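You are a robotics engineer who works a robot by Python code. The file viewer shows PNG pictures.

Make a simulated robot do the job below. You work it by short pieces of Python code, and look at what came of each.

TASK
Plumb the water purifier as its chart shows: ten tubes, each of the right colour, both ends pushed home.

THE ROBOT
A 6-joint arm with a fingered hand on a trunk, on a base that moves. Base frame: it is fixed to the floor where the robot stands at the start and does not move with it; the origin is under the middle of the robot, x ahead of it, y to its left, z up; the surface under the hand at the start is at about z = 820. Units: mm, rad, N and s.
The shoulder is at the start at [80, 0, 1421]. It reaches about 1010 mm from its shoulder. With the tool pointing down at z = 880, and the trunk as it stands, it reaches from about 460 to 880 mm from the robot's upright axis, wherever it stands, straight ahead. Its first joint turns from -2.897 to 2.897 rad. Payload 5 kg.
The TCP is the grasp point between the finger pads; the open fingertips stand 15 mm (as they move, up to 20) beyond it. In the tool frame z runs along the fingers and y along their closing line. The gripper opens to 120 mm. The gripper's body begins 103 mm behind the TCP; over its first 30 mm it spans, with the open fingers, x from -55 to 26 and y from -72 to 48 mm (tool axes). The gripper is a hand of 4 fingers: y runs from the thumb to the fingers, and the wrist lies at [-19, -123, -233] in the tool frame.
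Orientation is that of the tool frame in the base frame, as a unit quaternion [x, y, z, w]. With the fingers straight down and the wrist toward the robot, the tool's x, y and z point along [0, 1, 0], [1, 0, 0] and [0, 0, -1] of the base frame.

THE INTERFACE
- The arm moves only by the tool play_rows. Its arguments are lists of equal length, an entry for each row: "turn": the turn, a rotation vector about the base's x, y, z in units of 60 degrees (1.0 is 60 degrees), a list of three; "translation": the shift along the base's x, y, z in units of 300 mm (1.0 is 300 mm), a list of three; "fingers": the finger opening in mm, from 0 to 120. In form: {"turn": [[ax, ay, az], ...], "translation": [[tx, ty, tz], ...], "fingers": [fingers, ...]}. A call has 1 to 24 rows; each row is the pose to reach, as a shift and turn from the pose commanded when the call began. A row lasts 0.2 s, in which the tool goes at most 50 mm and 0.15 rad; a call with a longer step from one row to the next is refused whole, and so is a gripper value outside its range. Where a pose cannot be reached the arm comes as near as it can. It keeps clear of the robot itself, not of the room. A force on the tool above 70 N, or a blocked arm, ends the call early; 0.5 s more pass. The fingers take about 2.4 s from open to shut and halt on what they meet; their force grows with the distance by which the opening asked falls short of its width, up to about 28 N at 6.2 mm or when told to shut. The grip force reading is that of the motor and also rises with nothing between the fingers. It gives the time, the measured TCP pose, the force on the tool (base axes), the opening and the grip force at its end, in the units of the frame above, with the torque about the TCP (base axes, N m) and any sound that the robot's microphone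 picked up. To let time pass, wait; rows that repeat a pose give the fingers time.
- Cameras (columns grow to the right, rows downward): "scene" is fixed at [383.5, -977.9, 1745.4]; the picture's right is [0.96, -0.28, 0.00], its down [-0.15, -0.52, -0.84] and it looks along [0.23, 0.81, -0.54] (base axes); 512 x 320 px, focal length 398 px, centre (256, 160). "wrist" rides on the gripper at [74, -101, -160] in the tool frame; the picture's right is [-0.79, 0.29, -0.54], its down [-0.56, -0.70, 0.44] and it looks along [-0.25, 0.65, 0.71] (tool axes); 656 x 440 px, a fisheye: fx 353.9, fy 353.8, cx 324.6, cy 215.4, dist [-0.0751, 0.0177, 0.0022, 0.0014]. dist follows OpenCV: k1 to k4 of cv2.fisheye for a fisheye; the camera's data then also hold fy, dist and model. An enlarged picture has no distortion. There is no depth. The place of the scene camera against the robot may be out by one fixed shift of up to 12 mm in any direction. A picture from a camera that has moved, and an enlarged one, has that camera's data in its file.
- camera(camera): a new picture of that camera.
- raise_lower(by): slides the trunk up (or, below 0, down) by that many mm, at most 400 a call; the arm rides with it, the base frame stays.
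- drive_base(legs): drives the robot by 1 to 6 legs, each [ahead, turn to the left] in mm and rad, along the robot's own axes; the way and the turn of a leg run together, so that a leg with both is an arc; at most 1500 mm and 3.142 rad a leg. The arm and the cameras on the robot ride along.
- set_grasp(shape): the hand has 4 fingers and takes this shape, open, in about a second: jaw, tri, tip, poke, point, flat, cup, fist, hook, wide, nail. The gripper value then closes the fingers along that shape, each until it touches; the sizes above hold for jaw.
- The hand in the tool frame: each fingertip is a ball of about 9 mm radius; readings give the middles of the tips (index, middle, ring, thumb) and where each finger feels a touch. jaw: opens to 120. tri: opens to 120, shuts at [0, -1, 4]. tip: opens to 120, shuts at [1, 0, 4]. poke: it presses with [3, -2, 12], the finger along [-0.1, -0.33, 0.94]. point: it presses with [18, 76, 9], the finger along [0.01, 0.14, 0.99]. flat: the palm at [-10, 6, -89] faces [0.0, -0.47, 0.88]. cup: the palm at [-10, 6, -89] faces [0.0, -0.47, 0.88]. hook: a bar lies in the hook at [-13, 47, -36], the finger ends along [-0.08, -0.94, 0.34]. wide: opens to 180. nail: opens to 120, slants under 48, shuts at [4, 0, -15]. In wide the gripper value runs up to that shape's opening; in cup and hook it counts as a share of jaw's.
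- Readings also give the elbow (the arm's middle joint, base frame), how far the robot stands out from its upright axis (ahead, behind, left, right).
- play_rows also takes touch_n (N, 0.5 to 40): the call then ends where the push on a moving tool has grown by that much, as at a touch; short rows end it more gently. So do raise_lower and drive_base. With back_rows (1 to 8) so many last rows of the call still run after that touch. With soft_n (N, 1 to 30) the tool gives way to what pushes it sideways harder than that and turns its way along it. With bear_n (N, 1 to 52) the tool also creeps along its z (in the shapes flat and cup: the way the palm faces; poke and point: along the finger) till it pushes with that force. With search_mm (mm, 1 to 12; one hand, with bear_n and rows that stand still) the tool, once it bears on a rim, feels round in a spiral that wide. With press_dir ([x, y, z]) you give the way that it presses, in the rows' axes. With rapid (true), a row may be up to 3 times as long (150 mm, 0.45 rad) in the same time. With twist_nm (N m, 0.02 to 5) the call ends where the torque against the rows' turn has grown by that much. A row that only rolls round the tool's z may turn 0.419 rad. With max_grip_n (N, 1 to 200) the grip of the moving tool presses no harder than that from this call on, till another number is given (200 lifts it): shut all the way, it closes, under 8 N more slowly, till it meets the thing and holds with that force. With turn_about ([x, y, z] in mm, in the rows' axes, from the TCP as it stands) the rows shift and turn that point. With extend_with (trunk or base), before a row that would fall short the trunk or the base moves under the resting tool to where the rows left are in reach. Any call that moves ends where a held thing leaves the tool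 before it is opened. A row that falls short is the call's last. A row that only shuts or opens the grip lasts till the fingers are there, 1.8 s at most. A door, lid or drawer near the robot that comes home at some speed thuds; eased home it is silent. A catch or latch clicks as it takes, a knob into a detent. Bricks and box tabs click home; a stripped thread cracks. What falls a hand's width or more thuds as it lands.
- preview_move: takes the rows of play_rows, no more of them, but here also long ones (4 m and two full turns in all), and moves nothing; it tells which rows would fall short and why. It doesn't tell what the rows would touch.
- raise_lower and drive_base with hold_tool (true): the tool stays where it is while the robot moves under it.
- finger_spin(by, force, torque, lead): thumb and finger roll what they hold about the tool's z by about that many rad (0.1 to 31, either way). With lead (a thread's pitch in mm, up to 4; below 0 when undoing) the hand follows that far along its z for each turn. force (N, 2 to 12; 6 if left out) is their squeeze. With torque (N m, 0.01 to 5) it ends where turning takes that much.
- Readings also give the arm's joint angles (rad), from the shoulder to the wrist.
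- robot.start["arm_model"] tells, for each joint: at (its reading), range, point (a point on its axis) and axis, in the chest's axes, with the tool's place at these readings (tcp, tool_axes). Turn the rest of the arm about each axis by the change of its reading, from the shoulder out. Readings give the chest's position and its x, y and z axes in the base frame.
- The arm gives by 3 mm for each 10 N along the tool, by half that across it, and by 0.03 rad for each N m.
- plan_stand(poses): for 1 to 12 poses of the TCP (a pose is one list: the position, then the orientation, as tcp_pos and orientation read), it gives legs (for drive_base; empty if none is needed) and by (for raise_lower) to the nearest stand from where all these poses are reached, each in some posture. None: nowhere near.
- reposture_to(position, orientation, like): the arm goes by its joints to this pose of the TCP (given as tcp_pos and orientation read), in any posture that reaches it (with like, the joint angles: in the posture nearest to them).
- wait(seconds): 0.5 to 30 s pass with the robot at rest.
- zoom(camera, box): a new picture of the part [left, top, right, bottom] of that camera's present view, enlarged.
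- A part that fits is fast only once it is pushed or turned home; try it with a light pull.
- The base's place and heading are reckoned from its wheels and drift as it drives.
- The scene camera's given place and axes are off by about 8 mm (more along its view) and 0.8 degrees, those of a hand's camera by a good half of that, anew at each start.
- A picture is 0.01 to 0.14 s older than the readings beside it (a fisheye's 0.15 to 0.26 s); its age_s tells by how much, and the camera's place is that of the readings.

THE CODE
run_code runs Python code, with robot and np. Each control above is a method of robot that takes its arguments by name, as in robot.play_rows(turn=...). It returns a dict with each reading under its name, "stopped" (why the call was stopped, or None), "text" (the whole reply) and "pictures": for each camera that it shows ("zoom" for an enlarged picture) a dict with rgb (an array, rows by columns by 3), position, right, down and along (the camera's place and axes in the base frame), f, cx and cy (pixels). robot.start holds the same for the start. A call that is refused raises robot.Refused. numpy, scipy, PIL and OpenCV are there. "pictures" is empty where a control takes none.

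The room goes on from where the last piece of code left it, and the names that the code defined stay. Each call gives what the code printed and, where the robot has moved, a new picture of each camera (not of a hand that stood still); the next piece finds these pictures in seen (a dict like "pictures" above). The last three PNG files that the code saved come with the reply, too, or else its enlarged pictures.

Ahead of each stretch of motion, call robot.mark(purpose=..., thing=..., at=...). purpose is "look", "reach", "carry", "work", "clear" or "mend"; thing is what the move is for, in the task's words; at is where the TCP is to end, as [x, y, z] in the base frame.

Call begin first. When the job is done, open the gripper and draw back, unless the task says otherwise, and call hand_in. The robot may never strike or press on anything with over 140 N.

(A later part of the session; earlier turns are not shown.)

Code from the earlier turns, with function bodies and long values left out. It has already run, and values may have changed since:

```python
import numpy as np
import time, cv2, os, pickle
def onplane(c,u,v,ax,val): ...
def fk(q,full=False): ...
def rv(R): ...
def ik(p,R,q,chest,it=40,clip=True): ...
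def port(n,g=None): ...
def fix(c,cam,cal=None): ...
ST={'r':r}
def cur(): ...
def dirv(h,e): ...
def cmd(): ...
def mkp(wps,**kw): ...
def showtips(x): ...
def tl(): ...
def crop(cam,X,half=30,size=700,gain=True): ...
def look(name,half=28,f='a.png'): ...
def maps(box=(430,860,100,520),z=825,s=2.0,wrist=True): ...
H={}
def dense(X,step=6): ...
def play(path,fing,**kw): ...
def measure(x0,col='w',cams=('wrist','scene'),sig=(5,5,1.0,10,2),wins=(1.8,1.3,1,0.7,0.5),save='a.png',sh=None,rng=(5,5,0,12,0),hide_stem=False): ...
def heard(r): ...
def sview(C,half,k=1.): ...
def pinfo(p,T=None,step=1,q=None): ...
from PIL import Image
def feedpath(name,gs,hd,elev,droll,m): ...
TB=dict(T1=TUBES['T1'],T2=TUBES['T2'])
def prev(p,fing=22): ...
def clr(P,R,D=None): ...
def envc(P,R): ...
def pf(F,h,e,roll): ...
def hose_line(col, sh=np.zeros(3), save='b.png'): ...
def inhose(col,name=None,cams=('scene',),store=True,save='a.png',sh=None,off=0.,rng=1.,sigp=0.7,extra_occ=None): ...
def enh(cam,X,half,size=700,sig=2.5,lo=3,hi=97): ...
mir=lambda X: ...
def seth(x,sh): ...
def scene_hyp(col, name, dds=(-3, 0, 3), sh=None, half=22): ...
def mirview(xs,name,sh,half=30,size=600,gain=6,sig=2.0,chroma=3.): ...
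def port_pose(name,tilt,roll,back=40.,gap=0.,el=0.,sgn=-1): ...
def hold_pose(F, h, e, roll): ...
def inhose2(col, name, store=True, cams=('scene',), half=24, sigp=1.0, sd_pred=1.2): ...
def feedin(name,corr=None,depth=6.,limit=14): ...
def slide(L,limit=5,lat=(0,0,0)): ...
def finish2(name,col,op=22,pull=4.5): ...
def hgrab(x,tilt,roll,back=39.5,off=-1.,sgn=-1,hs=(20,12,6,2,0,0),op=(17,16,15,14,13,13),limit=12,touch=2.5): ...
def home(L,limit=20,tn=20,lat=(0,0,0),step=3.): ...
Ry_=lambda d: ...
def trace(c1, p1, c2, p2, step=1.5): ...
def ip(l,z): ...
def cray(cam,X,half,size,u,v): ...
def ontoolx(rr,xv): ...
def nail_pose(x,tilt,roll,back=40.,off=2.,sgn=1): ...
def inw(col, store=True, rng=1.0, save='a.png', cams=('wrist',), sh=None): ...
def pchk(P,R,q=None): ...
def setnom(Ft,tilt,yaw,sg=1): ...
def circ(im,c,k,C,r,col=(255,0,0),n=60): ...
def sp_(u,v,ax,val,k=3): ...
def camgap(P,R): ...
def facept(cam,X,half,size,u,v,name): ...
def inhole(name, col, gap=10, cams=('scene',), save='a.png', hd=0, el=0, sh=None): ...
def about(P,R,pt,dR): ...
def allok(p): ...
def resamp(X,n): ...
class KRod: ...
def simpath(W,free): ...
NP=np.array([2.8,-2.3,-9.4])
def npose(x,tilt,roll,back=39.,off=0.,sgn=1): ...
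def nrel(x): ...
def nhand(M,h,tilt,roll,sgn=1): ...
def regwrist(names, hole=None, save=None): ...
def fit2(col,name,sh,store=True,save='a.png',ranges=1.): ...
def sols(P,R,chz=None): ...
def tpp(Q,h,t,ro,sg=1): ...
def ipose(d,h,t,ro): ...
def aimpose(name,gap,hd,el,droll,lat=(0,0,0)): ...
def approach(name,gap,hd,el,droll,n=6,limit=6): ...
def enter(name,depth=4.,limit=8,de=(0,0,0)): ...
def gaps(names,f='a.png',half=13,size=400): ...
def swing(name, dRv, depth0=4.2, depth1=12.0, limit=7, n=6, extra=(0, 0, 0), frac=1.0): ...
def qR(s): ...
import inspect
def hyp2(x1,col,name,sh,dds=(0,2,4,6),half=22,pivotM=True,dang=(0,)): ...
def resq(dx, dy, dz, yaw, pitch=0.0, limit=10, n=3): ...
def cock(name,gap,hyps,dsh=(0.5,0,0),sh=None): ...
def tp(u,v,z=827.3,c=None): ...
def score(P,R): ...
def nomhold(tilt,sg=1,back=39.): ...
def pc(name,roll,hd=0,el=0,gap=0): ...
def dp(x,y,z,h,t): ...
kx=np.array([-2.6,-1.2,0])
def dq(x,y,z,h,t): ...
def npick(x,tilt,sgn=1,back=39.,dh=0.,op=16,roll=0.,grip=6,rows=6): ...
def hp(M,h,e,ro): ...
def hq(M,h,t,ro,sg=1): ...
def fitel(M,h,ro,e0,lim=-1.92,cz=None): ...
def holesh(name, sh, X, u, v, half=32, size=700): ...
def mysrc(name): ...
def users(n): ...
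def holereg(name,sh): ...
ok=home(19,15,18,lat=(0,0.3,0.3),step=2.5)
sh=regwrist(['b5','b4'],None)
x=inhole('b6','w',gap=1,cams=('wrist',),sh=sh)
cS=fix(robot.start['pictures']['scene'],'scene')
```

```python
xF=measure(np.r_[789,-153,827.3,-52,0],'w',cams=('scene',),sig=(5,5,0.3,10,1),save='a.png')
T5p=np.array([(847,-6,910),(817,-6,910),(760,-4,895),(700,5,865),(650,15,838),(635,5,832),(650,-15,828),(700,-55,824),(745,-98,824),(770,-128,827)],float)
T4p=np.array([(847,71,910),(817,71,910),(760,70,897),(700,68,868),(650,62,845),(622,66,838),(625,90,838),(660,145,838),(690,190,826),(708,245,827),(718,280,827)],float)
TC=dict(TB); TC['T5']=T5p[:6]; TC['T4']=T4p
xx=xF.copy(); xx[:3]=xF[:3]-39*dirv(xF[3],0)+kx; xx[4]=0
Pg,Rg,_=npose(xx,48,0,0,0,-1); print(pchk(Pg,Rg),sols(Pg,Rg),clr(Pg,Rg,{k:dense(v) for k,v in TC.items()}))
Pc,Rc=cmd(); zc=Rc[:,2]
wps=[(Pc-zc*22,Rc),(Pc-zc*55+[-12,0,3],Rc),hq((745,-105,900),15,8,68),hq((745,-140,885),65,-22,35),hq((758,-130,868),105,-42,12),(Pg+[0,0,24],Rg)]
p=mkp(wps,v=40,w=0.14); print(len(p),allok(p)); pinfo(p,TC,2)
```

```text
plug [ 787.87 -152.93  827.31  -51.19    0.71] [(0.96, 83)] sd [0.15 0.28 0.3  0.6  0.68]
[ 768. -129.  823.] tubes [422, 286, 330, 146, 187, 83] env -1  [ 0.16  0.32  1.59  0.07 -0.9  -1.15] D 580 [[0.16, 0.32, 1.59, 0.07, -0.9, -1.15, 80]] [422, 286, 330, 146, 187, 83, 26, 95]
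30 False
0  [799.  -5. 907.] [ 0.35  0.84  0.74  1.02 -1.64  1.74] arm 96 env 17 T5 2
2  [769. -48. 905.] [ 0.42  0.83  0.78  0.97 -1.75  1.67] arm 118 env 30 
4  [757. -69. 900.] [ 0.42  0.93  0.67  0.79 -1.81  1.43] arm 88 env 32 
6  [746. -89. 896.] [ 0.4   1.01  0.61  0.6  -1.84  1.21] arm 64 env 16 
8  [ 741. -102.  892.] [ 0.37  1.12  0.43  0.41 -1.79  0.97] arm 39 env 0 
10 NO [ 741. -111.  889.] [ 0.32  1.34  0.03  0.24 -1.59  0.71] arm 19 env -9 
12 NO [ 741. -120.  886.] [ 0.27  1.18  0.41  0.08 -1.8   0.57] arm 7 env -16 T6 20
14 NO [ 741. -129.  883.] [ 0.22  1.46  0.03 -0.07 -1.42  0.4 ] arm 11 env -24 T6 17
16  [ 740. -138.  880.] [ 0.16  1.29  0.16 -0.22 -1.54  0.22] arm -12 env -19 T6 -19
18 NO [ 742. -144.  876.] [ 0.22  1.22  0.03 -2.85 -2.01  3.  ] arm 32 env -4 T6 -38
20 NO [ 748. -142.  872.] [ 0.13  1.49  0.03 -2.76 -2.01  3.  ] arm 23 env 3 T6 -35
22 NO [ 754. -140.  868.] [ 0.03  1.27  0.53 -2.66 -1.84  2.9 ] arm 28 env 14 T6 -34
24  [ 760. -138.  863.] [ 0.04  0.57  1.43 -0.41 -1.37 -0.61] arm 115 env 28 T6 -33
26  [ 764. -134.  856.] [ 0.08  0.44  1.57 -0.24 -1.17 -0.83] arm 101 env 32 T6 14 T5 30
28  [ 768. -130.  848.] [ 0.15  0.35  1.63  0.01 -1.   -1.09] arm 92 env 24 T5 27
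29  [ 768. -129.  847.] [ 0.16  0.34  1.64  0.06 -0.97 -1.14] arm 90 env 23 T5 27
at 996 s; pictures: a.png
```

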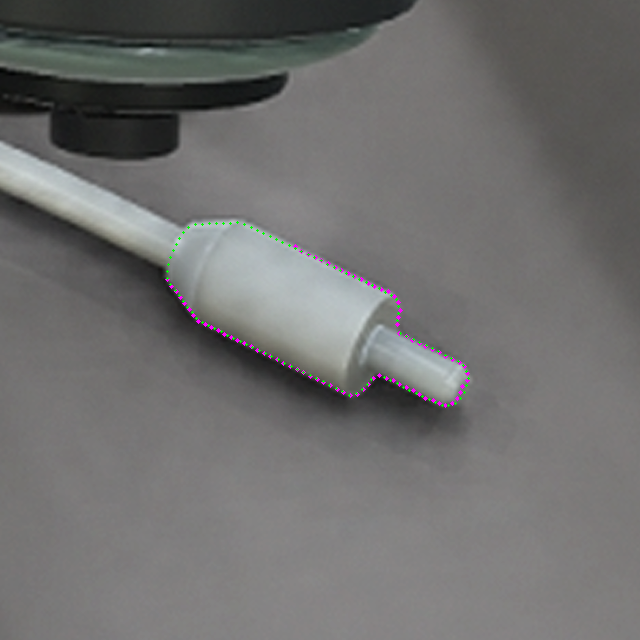

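```python
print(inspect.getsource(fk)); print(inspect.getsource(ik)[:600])
def jpath(qs,ch,v=42,w=0.135):
    # rows along a smooth joint path through qs
    from scipy.interpolate import PchipInterpolator
    qs=np.array(qs); s=np.r_[0,np.cumsum(np.linalg.norm(np.diff(qs,axis=0),axis=1))]; f=PchipInterpolator(s,qs); S=np.linspace(0,s[-1],400)
    ps=[fk(f(t)) for t in S]; ps=[(a[0]+ch,a[1]) for a in ps]
    c=np.r_[0,np.cumsum([max(np.linalg.norm(b[0]-a[0])/v,np.linalg.norm(rv(b[1]@a[1].T))/w) for a,b in zip(ps[:-1],ps[1:])])]; n=int(np.ceil(c[-1]))
    return [ps[min(399,np.searchsorted(c,c[-1]*(i+1)/n-1e-9))] for i in range(n)]
def qof(P,R,q=None):
    q,ok=ik(P,R,np.array(ST['r']['joint angles']) if q is None else np.array(q),np.array(ST['r']['chest position']),it=300); assert ok; return q
ch=np.array(ST['r']['chest position']); Pa=Pc-zc*60+[-15,0,3]; qa=qof(Pa,Rc); qb=qof(Pg+[0,0,24],Rg,[0.16,0.32,0,1.59,0.07,-0.9,-1.15]); print(qa.round(2),qb.round(2),fk(qa)[0]+ch-Pa)
for dq_ in ([0,0,0,0,0,0,0],[0.1,-0.15,0,0.3,0,0,0],[0.12,-0.25,0,0.4,0,-0.05,0]):
    pj=jpath([qa,(qa+qb)/2+dq_,qb],ch); print(dq_,len(pj),'env',min(envc(*a) for a in pj),'tubes',np.min([clr(a[0],a[1],{k:dense(TC[k]) for k in ('T6','T5','T3')}) for a in pj],0),[a[0].round().tolist() for a in pj[::5]])
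```

```text
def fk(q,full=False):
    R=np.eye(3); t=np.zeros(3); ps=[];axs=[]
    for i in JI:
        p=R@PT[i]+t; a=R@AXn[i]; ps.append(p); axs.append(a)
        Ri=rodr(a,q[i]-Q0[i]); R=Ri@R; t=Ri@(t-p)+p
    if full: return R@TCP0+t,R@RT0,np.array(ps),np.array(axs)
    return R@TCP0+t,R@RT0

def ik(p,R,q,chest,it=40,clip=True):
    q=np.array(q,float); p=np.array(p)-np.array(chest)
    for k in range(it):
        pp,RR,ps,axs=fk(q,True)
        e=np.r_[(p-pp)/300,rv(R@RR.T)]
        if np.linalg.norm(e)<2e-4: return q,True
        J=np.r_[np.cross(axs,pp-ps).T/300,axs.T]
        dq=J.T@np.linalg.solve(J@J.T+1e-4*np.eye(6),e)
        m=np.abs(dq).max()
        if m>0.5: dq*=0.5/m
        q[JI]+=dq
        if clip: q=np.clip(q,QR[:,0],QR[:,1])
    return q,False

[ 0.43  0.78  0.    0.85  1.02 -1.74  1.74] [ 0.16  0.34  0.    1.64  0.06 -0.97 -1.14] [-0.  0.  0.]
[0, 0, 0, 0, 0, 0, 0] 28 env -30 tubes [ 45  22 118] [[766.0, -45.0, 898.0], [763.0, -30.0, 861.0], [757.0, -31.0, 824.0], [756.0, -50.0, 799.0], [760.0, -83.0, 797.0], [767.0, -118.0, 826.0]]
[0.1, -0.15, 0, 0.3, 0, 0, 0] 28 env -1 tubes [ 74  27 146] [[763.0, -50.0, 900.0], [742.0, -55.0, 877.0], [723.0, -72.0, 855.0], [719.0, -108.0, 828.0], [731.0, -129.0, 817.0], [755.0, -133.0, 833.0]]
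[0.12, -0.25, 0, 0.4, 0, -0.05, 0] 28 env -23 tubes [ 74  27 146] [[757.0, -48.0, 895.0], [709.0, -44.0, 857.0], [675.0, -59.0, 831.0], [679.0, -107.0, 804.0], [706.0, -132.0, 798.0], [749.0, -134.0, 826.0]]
at 996 s; pictures: none, as the robot has not moved
```

```python
DC={k:dense(TC[k]) for k in ('T6','T5','T3')}; best=[]
for d1 in (0.05,0.12):
  for d2 in (-0.05,0.03,0.1):
    for d4 in (0.3,0.45,0.6):
      for d6 in (0,0.15):
        dq_=np.array([d1,d2,0,d4,0,d6,0]); pj=jpath([qa,(qa+qb)/2+dq_,qb],ch); e=min(envc(*a) for a in pj[:-3]); t=np.min([clr(a[0],a[1],DC) for a in pj],0); Lp=sum(np.linalg.norm(b[0]-a[0]) for a,b in zip(pj[:-1],pj[1:]))
        best.append((min(e,t.min(),28)-Lp*0.01,dq_,e,t,round(Lp)))
best.sort(key=lambda b:-b[0])
for b in best[:5]: print(b[1:])
pj=jpath([qa,(qa+qb)/2+best[0][1],qb],ch); p=mkp([(Pc-zc*22,Rc),(Pa,Rc)],v=30,w=0.1)+pj; print(len(p),allok(p)); pinfo(p,TC,3)
```

```text
(array([ 0.05, -0.05,  0.  ,  0.45,  0.  ,  0.  ,  0.  ]), 39, array([ 42,  27, 140]), 248)
(array([0.12, 0.03, 0.  , 0.3 , 0.  , 0.  , 0.  ]), 31, array([ 72,  27, 146]), 251)
(array([ 0.12, -0.05,  0.  ,  0.45,  0.  ,  0.  ,  0.  ]), 39, array([ 54,  27, 146]), 273)
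(array([ 0.05, -0.05,  0.  ,  0.45,  0.  ,  0.15,  0.  ]), 27, array([ 32,  27, 138]), 300)
(array([ 0.12, -0.05,  0.  ,  0.45,  0.  ,  0.15,  0.  ]), 31, array([ 44,  27, 146]), 328)
34 True
0  [802.   0. 907.] [ 0.34  0.84  0.73  1.02 -1.63  1.74] arm 92 env 13 T5 -2
3  [770. -45. 905.] [ 0.42  0.79  0.84  1.02 -1.73  1.74] arm 131 env 27 
6  [772. -54. 925.] [ 0.43  0.75  1.    0.97 -1.7   1.59] arm 132 env 50 
9  [776. -58. 953.] [ 0.42  0.7   1.21  0.89 -1.64  1.36] arm 141 env 50 
12  [774. -59. 978.] [ 0.41  0.65  1.4   0.81 -1.57  1.11] arm 135 env 45 
15  [770. -61. 994.] [ 0.39  0.6   1.55  0.72 -1.5   0.84] arm 130 env 48 
18  [766. -68. 990.] [ 0.37  0.54  1.67  0.62 -1.42  0.53] arm 127 env 52 
21  [764. -82. 954.] [ 0.34  0.49  1.69  0.5  -1.32  0.18] arm 121 env 51 
24  [764. -98. 914.] [ 0.3   0.45  1.69  0.39 -1.23 -0.17] arm 117 env 42 
27  [ 764. -112.  884.] [ 0.26  0.4   1.68  0.28 -1.14 -0.51] arm 108 env 42 
30  [ 765. -123.  862.] [ 0.21  0.37  1.67  0.17 -1.05 -0.83] arm 101 env 41 
33  [ 768. -129.  847.] [ 0.16  0.34  1.64  0.06 -0.97 -1.14] arm 90 env 23 T5 27
at 996 s; pictures: none, as the robot has not moved
```

```python
pj=jpath([qa,(qa+qb)/2+best[1][1],qb],ch); p=mkp([(Pc-zc*22,Rc),(Pa,Rc)],v=30,w=0.1)+pj; assert allok(p)
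robot.mark(purpose='clear',thing='white tube at PUMP OUT',at=Pa.round().tolist())
r=play(p[:4],22); print(r['stopped'],r['wrist_force'])
robot.mark(purpose='reach',thing='free end of the PUMP OUT tube, hose behind its plug',at=Pg.round().tolist())
r=play(p[4:16],22); r=play(p[16:]+p[-1:],16); print(r['stopped'],r['wrist_force'],heard(r))
xF=measure(xF,'w',sig=(5,5,0.3,10,1),rng=(8,8,0,8,0)); nrel(xF); showtips(xF)
```

```text
None [0.1, 0.8, -1.3]
None [-0.4, 1.0, 0.0] []
plug [ 787.37 -152.81  827.61  -53.08    2.33] [(0.22, 74), (0.97, 104)] sd [0.08 0.08 0.09 0.28 0.28]
  pocket: 35.1 behind, -3.2 to +y, 23.0 above; tilt 46 yaw -2
  tips (fwd,left,up) [-41.42  16.48  25.66 -40.54 -19.81  28.44] touch [None, None]
at 1004 s; pictures: scene, wrist, a.png
```

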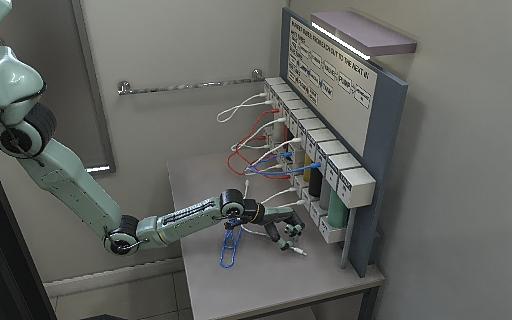

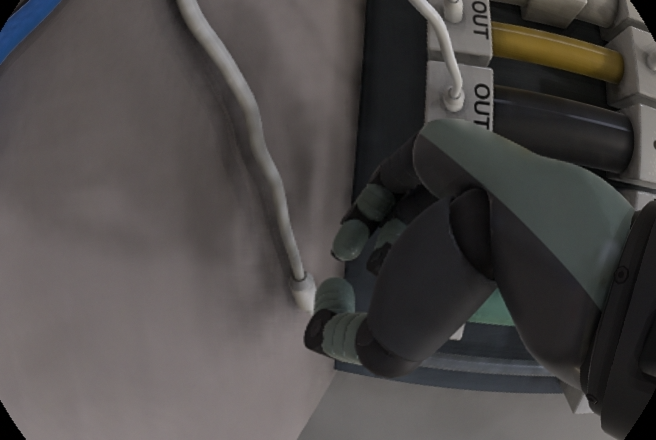

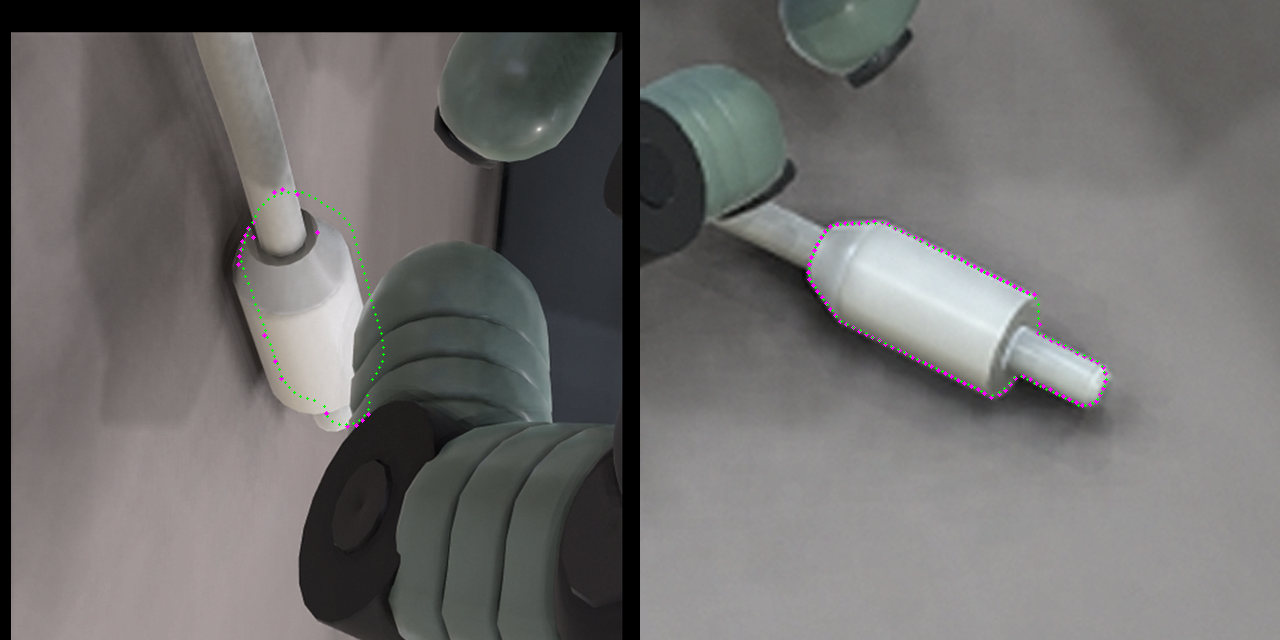

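```python
xF=measure(xF+[-2,-1,-0.3,1.5,-2],'w',cams=('wrist',),sig=(5,5,0.5,10,1),rng=(4,4,0,4,0),save='b.png'); nrel(xF)
npick(xF,48,-1,back=37.5,dh=0,op=14,rows=5)
Image.fromarray(np.hstack([crop(k,xF[:3]-30*dirv(xF[3],0),35) for k in ('wrist','scene')])).save('a.png')
```

```text
plug [ 783.42 -152.6   827.44  -50.89   -0.11] [(0.82, 73)] sd [1.25 0.53 0.43 0.28 0.27]
  pocket: 33.5 behind, 1.1 to +y, 21.6 above; tilt 48 yaw 1
 down stopped in row 5: [0.5, 0.6, 0.3]
  tips (fwd,left,up) [-42.81  19.89   3.66 -42.4  -13.61   7.38] touch [array([-38.1 ,  14.67,  -5.58]), None]
   idx [5.0, 8.8, -14.0] thb [3.2, -11.7, -15.7] touch [9.3, 2.9, -4.8] None gap 0.1 grip 5.6
  tips (fwd,left,up) [-42.03  10.94   3.07 -42.15  -9.56   5.5 ] touch [array([-38.08,   5.05,  -6.29]), None]
 tips apart 20.6 [1.0, 0.0, 2.9]
  pocket: 37.2 behind, -0.2 to +y, 1.6 above; tilt 48 yaw 0
at 1008 s; pictures: scene, wrist, b.png, a.png
```

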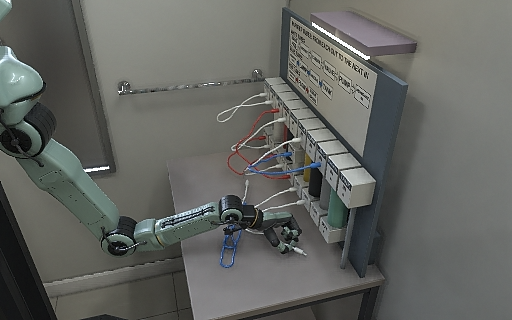

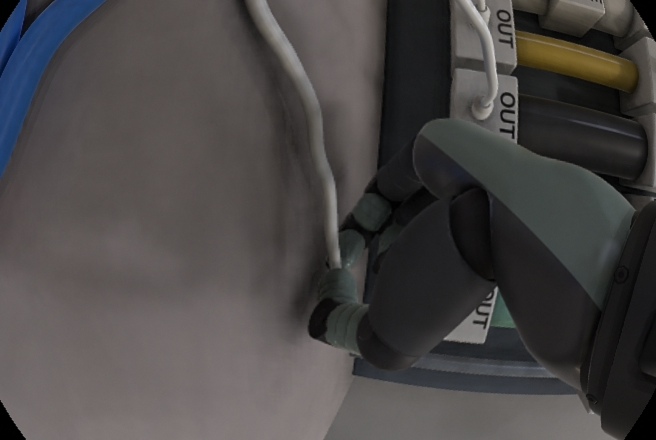

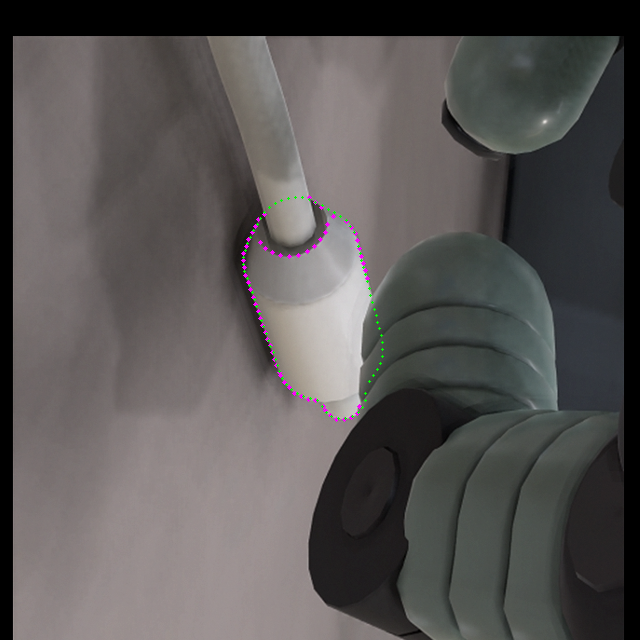

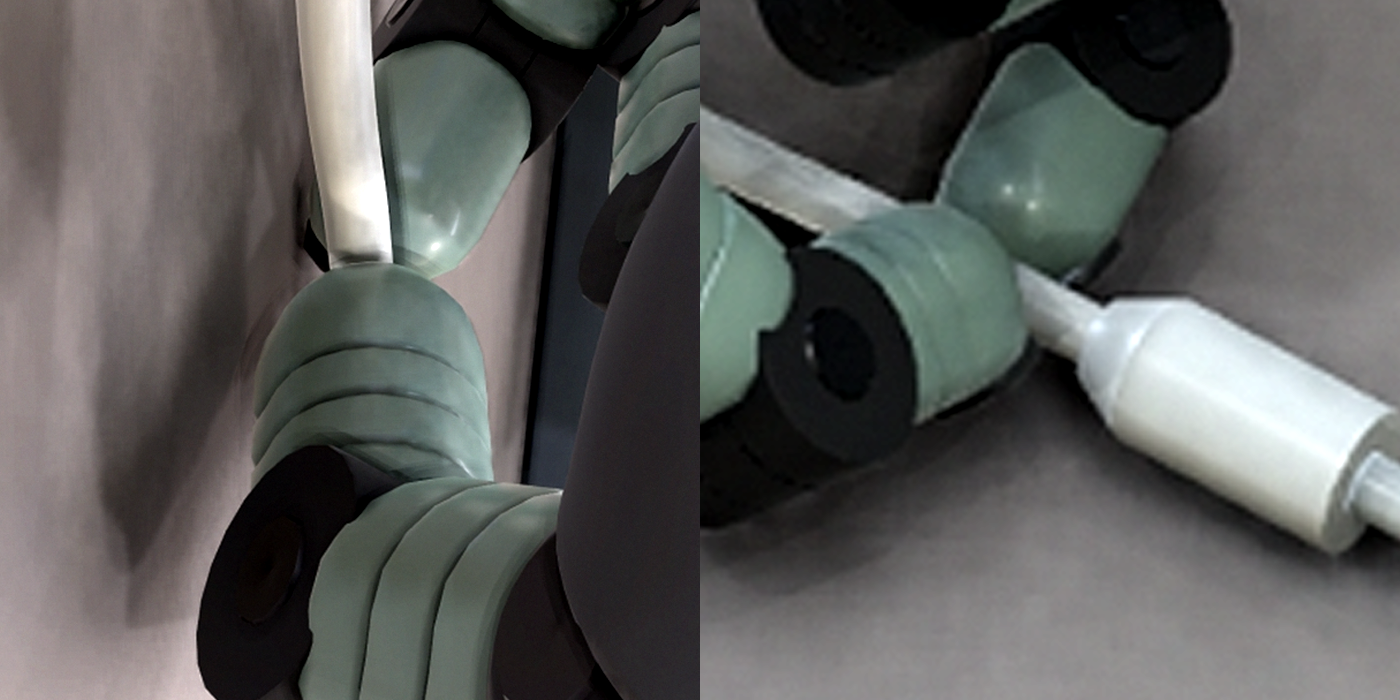

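```python
H['at']=np.array([-np.cos(np.radians(48)),0,np.sin(np.radians(48))]); H['Ft']=NP+38*H['at']
for ro in (10,0,-15,-30,-45):
    P,R=hold_pose(port('t4'),0,0,ro); print(ro,clr(P,R),envc(P,R),sols(P,R,1290)[:1],sols(P,R,1350)[:1])
Pc,Rc=cmd(); M0=Pc+Rc@NP
W_=[((745,-125,860),-48,3,0),((690,-120,930),-40,15,0),((630,-80,1020),-25,35,-3),((605,-10,1100),-5,45,-8),((635,70,1140),12,36,-12),((700,125,1135),15,20,-15),(port('t4')-[88,6,0],8,8,-15)]
for cz in (1290,1350):
    print(cz,[sols(*hp(*w_),cz)[:1] for w_ in W_])
```

```text
10 [181, 37, 233, 21, 105, 73] 16 [[-0.0, 0.79, 1.59, 0.76, -1.47, -1.49, 152]] [[-0.0, 0.7, 1.56, 0.77, -1.38, -1.57, 152]]
0 [174, 30, 228, 25, 98, 90] 16 [[-0.05, 0.83, 1.59, 0.61, -1.57, -1.53, 163]] [[-0.05, 0.74, 1.58, 0.61, -1.47, -1.6, 163]]
-15 [168, 19, 220, 33, 90, 87] 16 [[-0.13, 0.88, 1.58, 0.37, -1.69, -1.64, 177]] [[-0.13, 0.78, 1.57, 0.37, -1.59, -1.68, 177]]
-30 [153, 13, 212, 42, 86, 84] 16 [[-0.22, 0.92, 1.54, 0.12, -1.76, -1.77, 184]] [[-0.22, 0.82, 1.53, 0.12, -1.66, -1.78, 184]]
-45 [133, 8, 201, 53, 63, 75] 16 [[-0.3, 0.94, 1.48, -0.13, -1.79, -1.91, 183]] [[-0.3, 0.85, 1.47, -0.13, -1.69, -1.9, 183]]
1290 [[[0.18, 0.29, 1.72, 0.12, -0.97, -1.25, 92]], [[0.23, 0.14, 2.03, 0.26, -0.99, -1.5, 126]], [[0.28, -0.02, 2.3, 0.58, -0.93, -1.97, 176]], [[0.29, 0.03, 2.42, 0.88, -1.1, -2.2, 199]], [[0.17, 0.32, 2.36, 0.88, -1.45, -2.01, 148]], [[0.0, 0.59, 2.11, 0.69, -1.68, -1.86, 119]], [[-0.09, 0.73, 1.84, 0.5, -1.71, -1.75, 143]]]
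1350 [[[0.18, 0.25, 1.59, 0.14, -0.8, -1.27, 121]], [[0.23, 0.08, 1.91, 0.3, -0.82, -1.57, 151]], [[0.28, -0.1, 2.18, 0.68, -0.78, -2.12, 194]], [[0.29, -0.08, 2.32, 0.98, -0.97, -2.39, 230]], [[0.17, 0.18, 2.3, 0.91, -1.33, -2.16, 206]], [[0.0, 0.46, 2.08, 0.68, -1.56, -1.95, 166]], [[-0.09, 0.62, 1.82, 0.5, -1.6, -1.81, 179]]]
at 1008 s; pictures: none, as the robot has not moved
```

```python
wps=[(Pc+[-1,0,8],Rc)]+[hp(*w_) for w_ in W_[:5]]
p=mkp(wps,v=28,w=0.09); print(len(p),allok(p)); pinfo(p,TC,3)
robot.mark(purpose='carry',thing='white tube from PUMP OUT, second end, to MEMBRANE IN',at=hp(*W_[-1])[0].round().tolist())
r=play(p+p[-1:],0,max_grip_n=6); tl(); print(r['stopped'],r['wrist_force'],heard(r))
Image.fromarray(sview([700,60,1030],200,1.0)).save('b.png')
x,q=inhose('w',store=False,sh=np.array([2.5,0,0]),rng=1.6)
```

```text
19 True
0  [ 765. -129.  832.] [ 0.17  0.32  1.62  0.08 -0.93 -1.17] arm 83 env 8 T5 27
3  [ 724. -127.  895.] [ 0.2   0.2   1.89  0.19 -0.98 -1.38] arm 110 env 68 
6  [ 681. -112.  956.] [ 0.24  0.08  2.12  0.34 -0.96 -1.63] arm 141 env 105 
9  [ 645.  -85. 1014.] [ 0.27 -0.01  2.28  0.55 -0.94 -1.92] arm 172 env 127 
12  [ 624.  -36. 1073.] [ 0.29 -0.    2.38  0.78 -1.03 -2.13] arm 193 env 165 
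15  [ 627.   25. 1119.] [ 0.24  0.14  2.42  0.86 -1.25 -2.11] arm 183 env 217 
18  [ 644.   73. 1141.] [ 0.17  0.32  2.36  0.88 -1.45 -2.01] arm 148 env 208 
   idx [5.4, 9.1, -13.4] thb [3.2, -11.7, -15.7] touch None None gap 0.1 grip 2.8
None [0.5, 0.3, 0.5] []
held [ 664.95   78.   1166.15   13.63   43.22] [(0.93, 110)] sd [0.3  1.1  0.6  1.34 0.78] sh [2.5 0.  0. ] back 43.8 res [-1.3  1.7 -1.5] tilt 41 yaw -0.6
at 1013 s; pictures: scene, wrist, b.png, a.png
```

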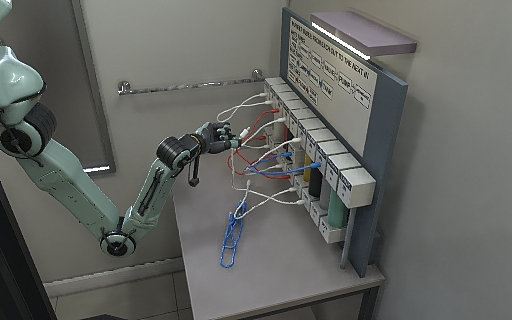

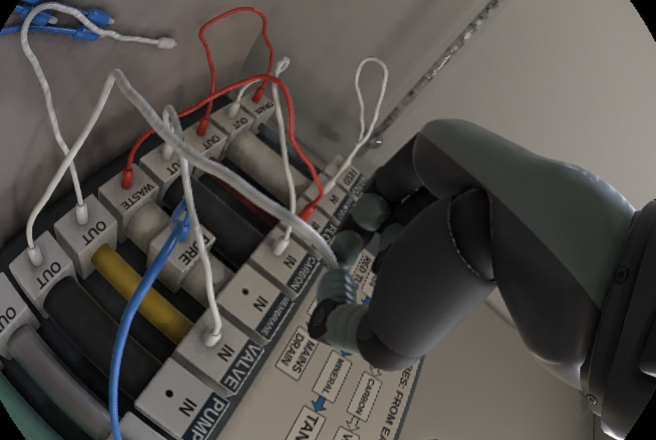

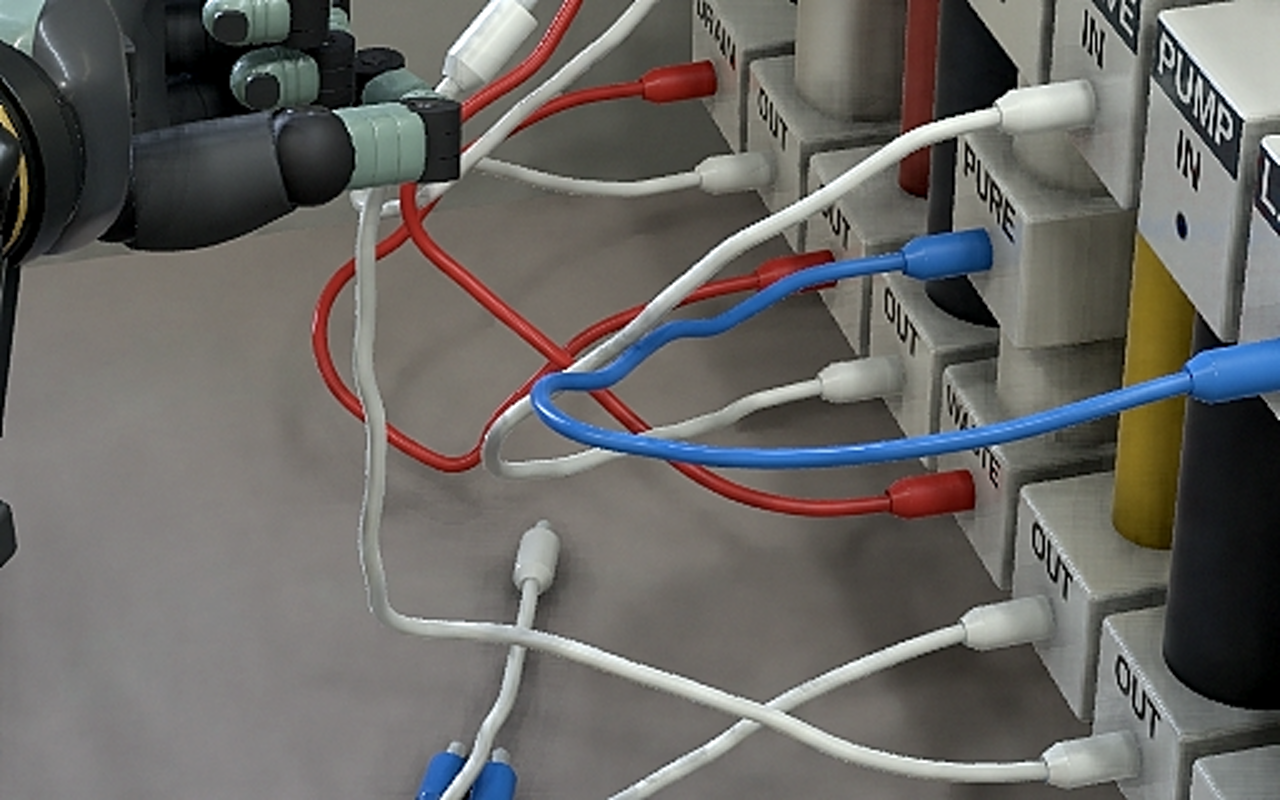

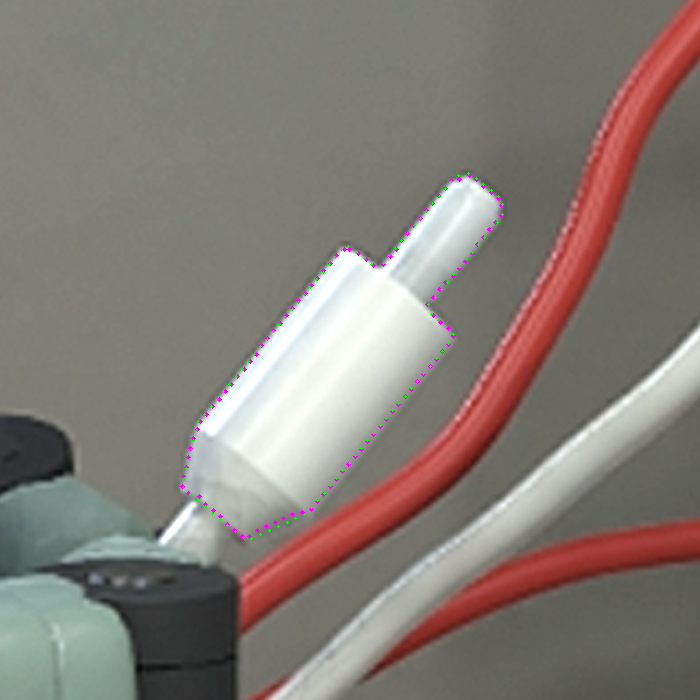

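```python
H['at']=np.array([-np.cos(np.radians(45)),0,np.sin(np.radians(45))]); H['Ft']=NP+38*H['at']
wps=[hp((695,120,1130),14,20,-15),hp(port('t4')-[84,6,2],8,7,-15)]
p=mkp(wps,v=20,w=0.07); print(len(p),allok(p)); pinfo(p,TB,3)
r=play(p[:5],0,max_grip_n=6); print(r['stopped'],r['wrist_force'])
r=play(p[5:]+p[-1:],0,max_grip_n=6,touch_n=3); tl(); print(r['stopped'],r['wrist_force'],heard(r))
Image.fromarray(sview([740,80,1030],170,1.0)).save('b.png')
x,q=inhose('w','t4',store=False,rng=1.6)
```

```text
11 True
0  [ 648.   76. 1141.] [ 0.16  0.33  2.35  0.86 -1.47 -1.99] arm 144 env 204 
3  [ 680.  103. 1134.] [ 0.06  0.49  2.24  0.73 -1.63 -1.87] arm 119 env 172 
6  [ 721.  128. 1122.] [-0.03  0.64  2.05  0.62 -1.74 -1.79] arm 124 env 130 
9  [ 767.  143. 1106.] [-0.09  0.76  1.81  0.5  -1.75 -1.72] arm 150 env 76 
10  [ 772.  145. 1104.] [-0.09  0.77  1.78  0.49 -1.75 -1.72] arm 153 env 70 
None [0.1, 0.1, -1.0]
   idx [6.3, 8.0, -13.6] thb [3.2, -11.7, -15.7] touch None None gap 0.1 grip 3.2
None [-0.1, -0.3, -0.7] []
held [ 802.41  151.55 1110.99   16.38    5.9 ] [(0.79, 90)] sd [0.4  1.1  0.63 0.72 0.54] sh [ 0.   -0.29 -0.11] back 46.1 res [-1.1  1.  -1.4] tilt 43 yaw 8.3 ('tip-port', array([-31.51,   7.18,   2.31]))
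at 1018 s; pictures: scene, wrist, b.png, a.png
```

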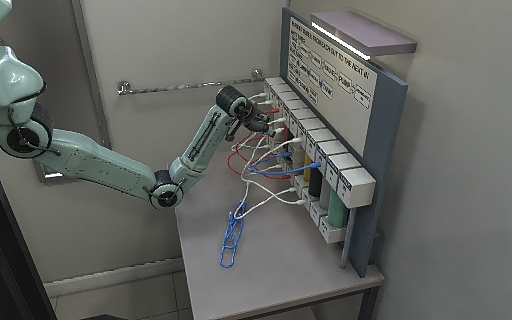

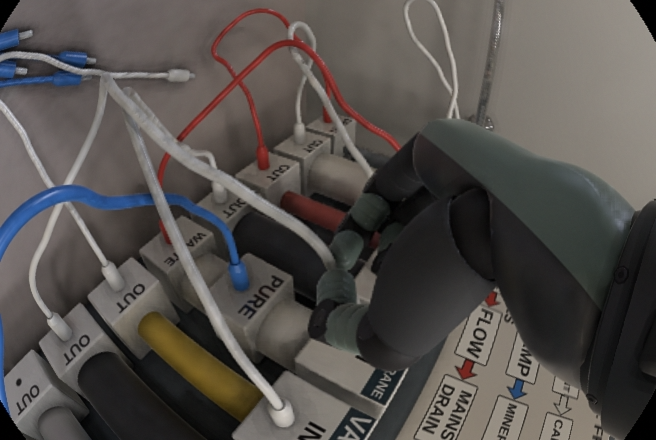

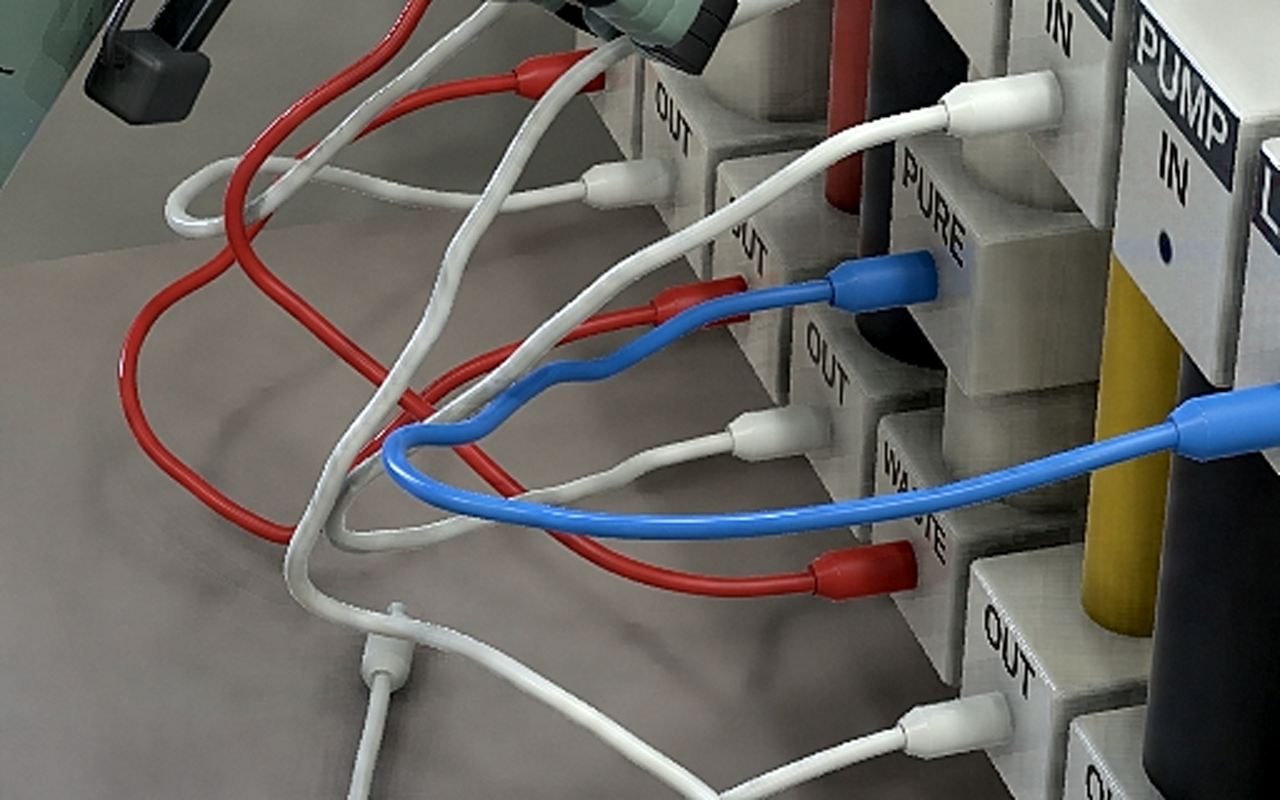

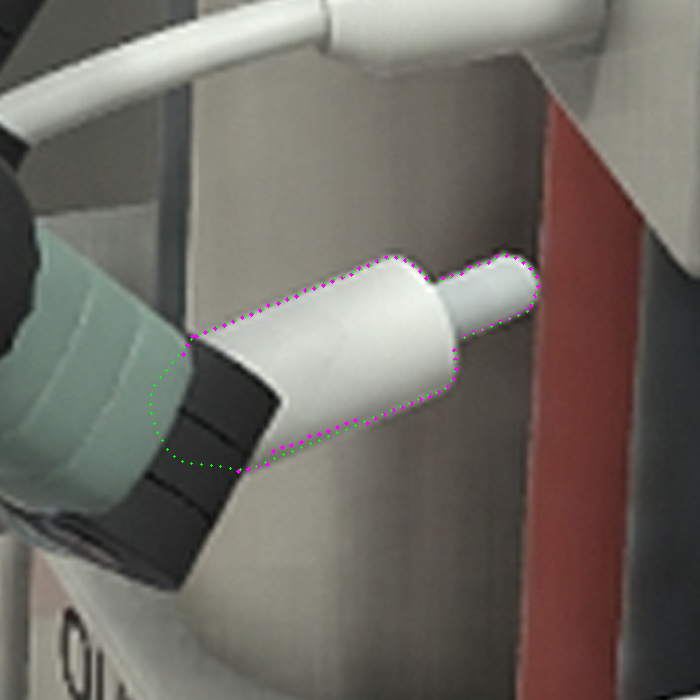

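```python
sh=regwrist(['m4','t5','b5'],None); print(sh)
x,q=inhose('w','t4',store=False,rng=1.,sh=sh,sigp=1.2,save=None)
hs=hyp2(x,'w','t4',sh,dds=(-3,0,3),dang=(-3,2))
```

```text
m4 (0.93, 81) [-0.53  0.56 -0.5 ] [0.39 0.4 ]
   t5 (0.9, 80) [ 0.25 -0.36  0.02] [-0.51  1.16]
   b5 (0.93, 91) [-0.11  0.13 -0.19] [-0.24  1.94]
[-0.92 -0.12  0.26]
held [ 802.33  151.09 1111.26   16.31    6.03] [(0.74, 92)] sd [0.58 1.6  0.91 0.72 0.55] sh [-0.92 -0.12  0.26] back 46.8 res [-1.4  1.6 -1.8] tilt 43 yaw 8.2 ('tip-port', array([-31.59,   6.7 ,   2.61]))
-3 -3 [ 801.4   148.62 1112.7    14.29    7.86] (0.76, 91) back 45.4 res [-1.4  2.2 -1.8] tip-port [-32.44   3.76   4.48]
-3 2 [ 801.27  148.62 1112.61   18.09    5.52] (0.82, 91) back 45.0 res [-0.3  5.4 -1.7] tip-port [-32.76   4.65   3.84]
0 -3 [ 802.29  151.11 1111.28   14.28    7.85] (0.75, 92) back 46.7 res [-2.2 -0.4 -2.3] tip-port [-31.55   6.25   3.07]
0 2 [ 802.15  151.12 1111.2    18.05    5.46] (0.82, 91) back 46.5 res [-1.2  3.  -2. ] tip-port [-31.88   7.14   2.41]
3 -3 [ 803.26  153.6  1109.92   13.98    7.44] (0.71, 92) back 48.1 res [-2.7 -3.  -2.5] tip-port [-30.55   8.67   1.6 ]
3 2 [ 803.04  153.63 1109.82   18.11    5.55] (0.82, 91) back 48.0 res [-2.1  0.6 -2.4] tip-port [-31.     9.66   1.05]
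at 1018 s; pictures: a.png
```

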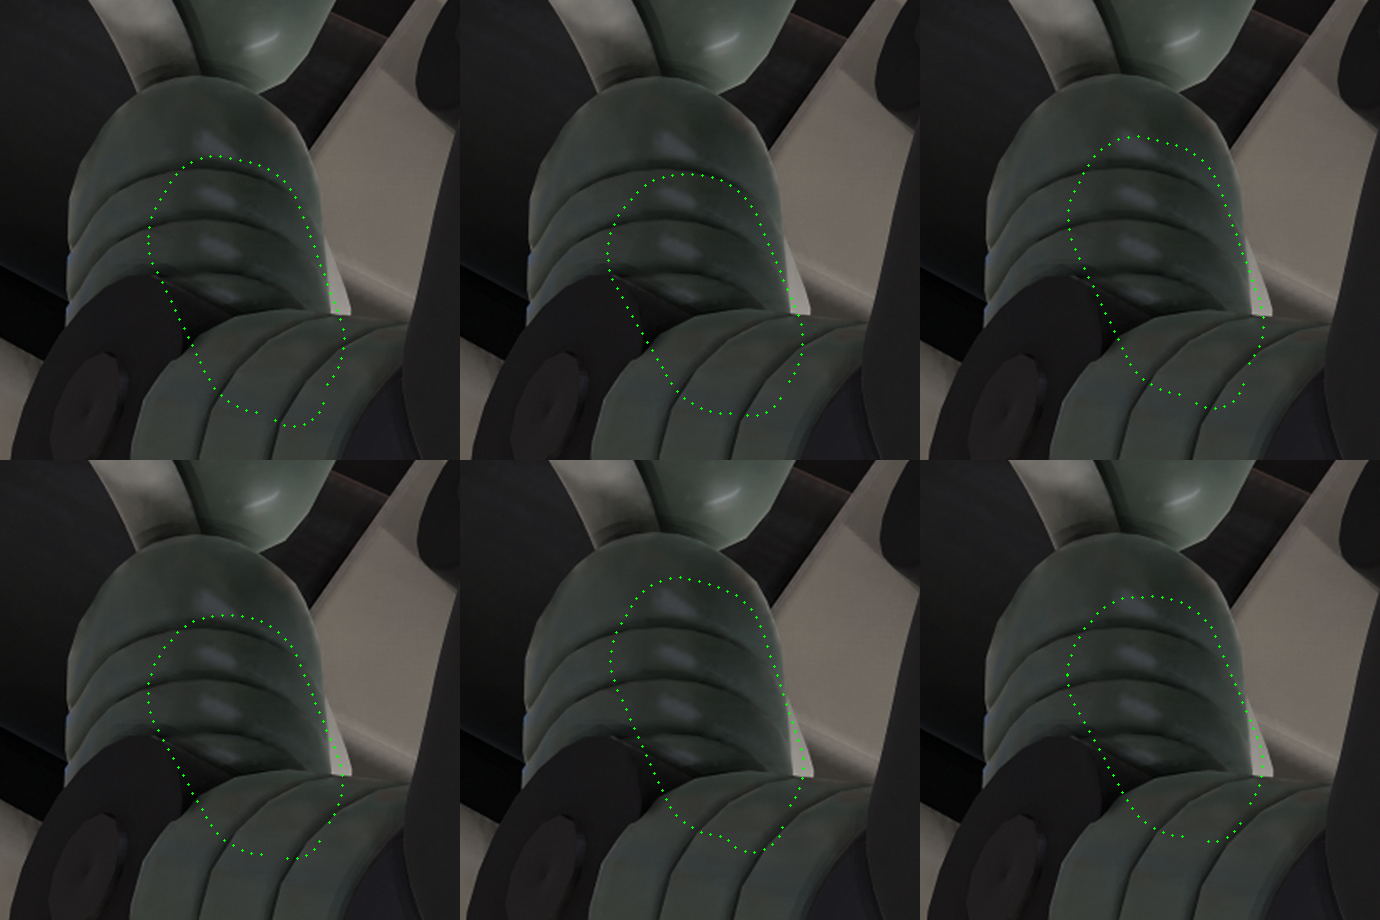

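```python
seth(x,sh)
p=feedpath('t4',[27,21,15,9,5.5,5.5],1.0,1.0,0,4); print(allok(p),pchk(*p[-1]))
if allok(p):
    r=play(p,0,max_grip_n=6); tl(); print(r['stopped'],r['wrist_force'],heard(r))
    sh=regwrist(['m4','t5','b5'],None); print(sh)
    x,_=inhose2('w','t4',store=False,sd_pred=2.); os.replace('a.png','b.png')
    x2,q=inhose('w','t4',store=False,rng=0.7,sh=sh,sigp=1.2,save=None)
    hs=hyp2(x,'w','t4',sh,dds=(-3,0,3),dang=(0,))
```

```text
True [ 796.  150. 1106.] tubes [165, 21, 221, 38, 86, 91] env 31  [-0.17  0.85  1.68  0.25 -1.73 -1.5 ] D 558
   idx [4.9, 8.6, -13.5] thb [3.2, -11.7, -15.7] touch None None gap 0.1 grip 3.4
None [-0.7, 0.5, -0.7] []
   m4 (0.93, 82) [-1.07 -0.17 -1.58] [0.71 0.78]
   t5 (0.87, 75) [ 0.18 -0.96 -0.25] [-0.32  1.32]
   b5 (0.76, 94) [ 0.29 -1.26  0.29] [-0.02  2.37]
[-0.6  -0.83 -0.28]
pred [ 829.37  149.48 1109.89    1.03    1.02] 
fit  [ 831.79  148.79 1109.93    2.05   -3.33] [(0.23, 104)] sd [0.64 1.64 0.94 1.14 0.78] sh [ 0.01 -0.82 -0.35] tip-port [-1.53  1.05 -0.97]
held [ 831.53  144.81 1118.32   -6.78    8.71] [(0.25, 109)] sd [0.75 2.18 1.24 2.08 1.38] sh [-0.6  -0.83 -0.28] back 49.9 res [-0.4  0.4 -0.5] tilt 38 yaw -1.3 ('tip-port', array([-2.01, -5.04, 10.3 ]))
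-3 0 [ 830.94  146.3  1111.38    1.97   -3.49] (0.2, 102) back 48.1 res [ 1.9  6.9 -0. ] tip-port [-2.38 -1.46  0.44]
0 0 [ 831.9   148.77 1109.97    1.95   -3.52] (0.22, 102) back 49.3 res [ 1.   4.3 -0.1] tip-port [-1.43  1.   -0.99]
3 0 [ 832.93  151.19 1108.52    1.78   -3.84] (0.21, 102) back 50.5 res [ 0.4  1.6 -0.1] tip-port [-0.4   3.38 -2.51]
at 1020 s; pictures: scene, wrist, b.png, a.png
```

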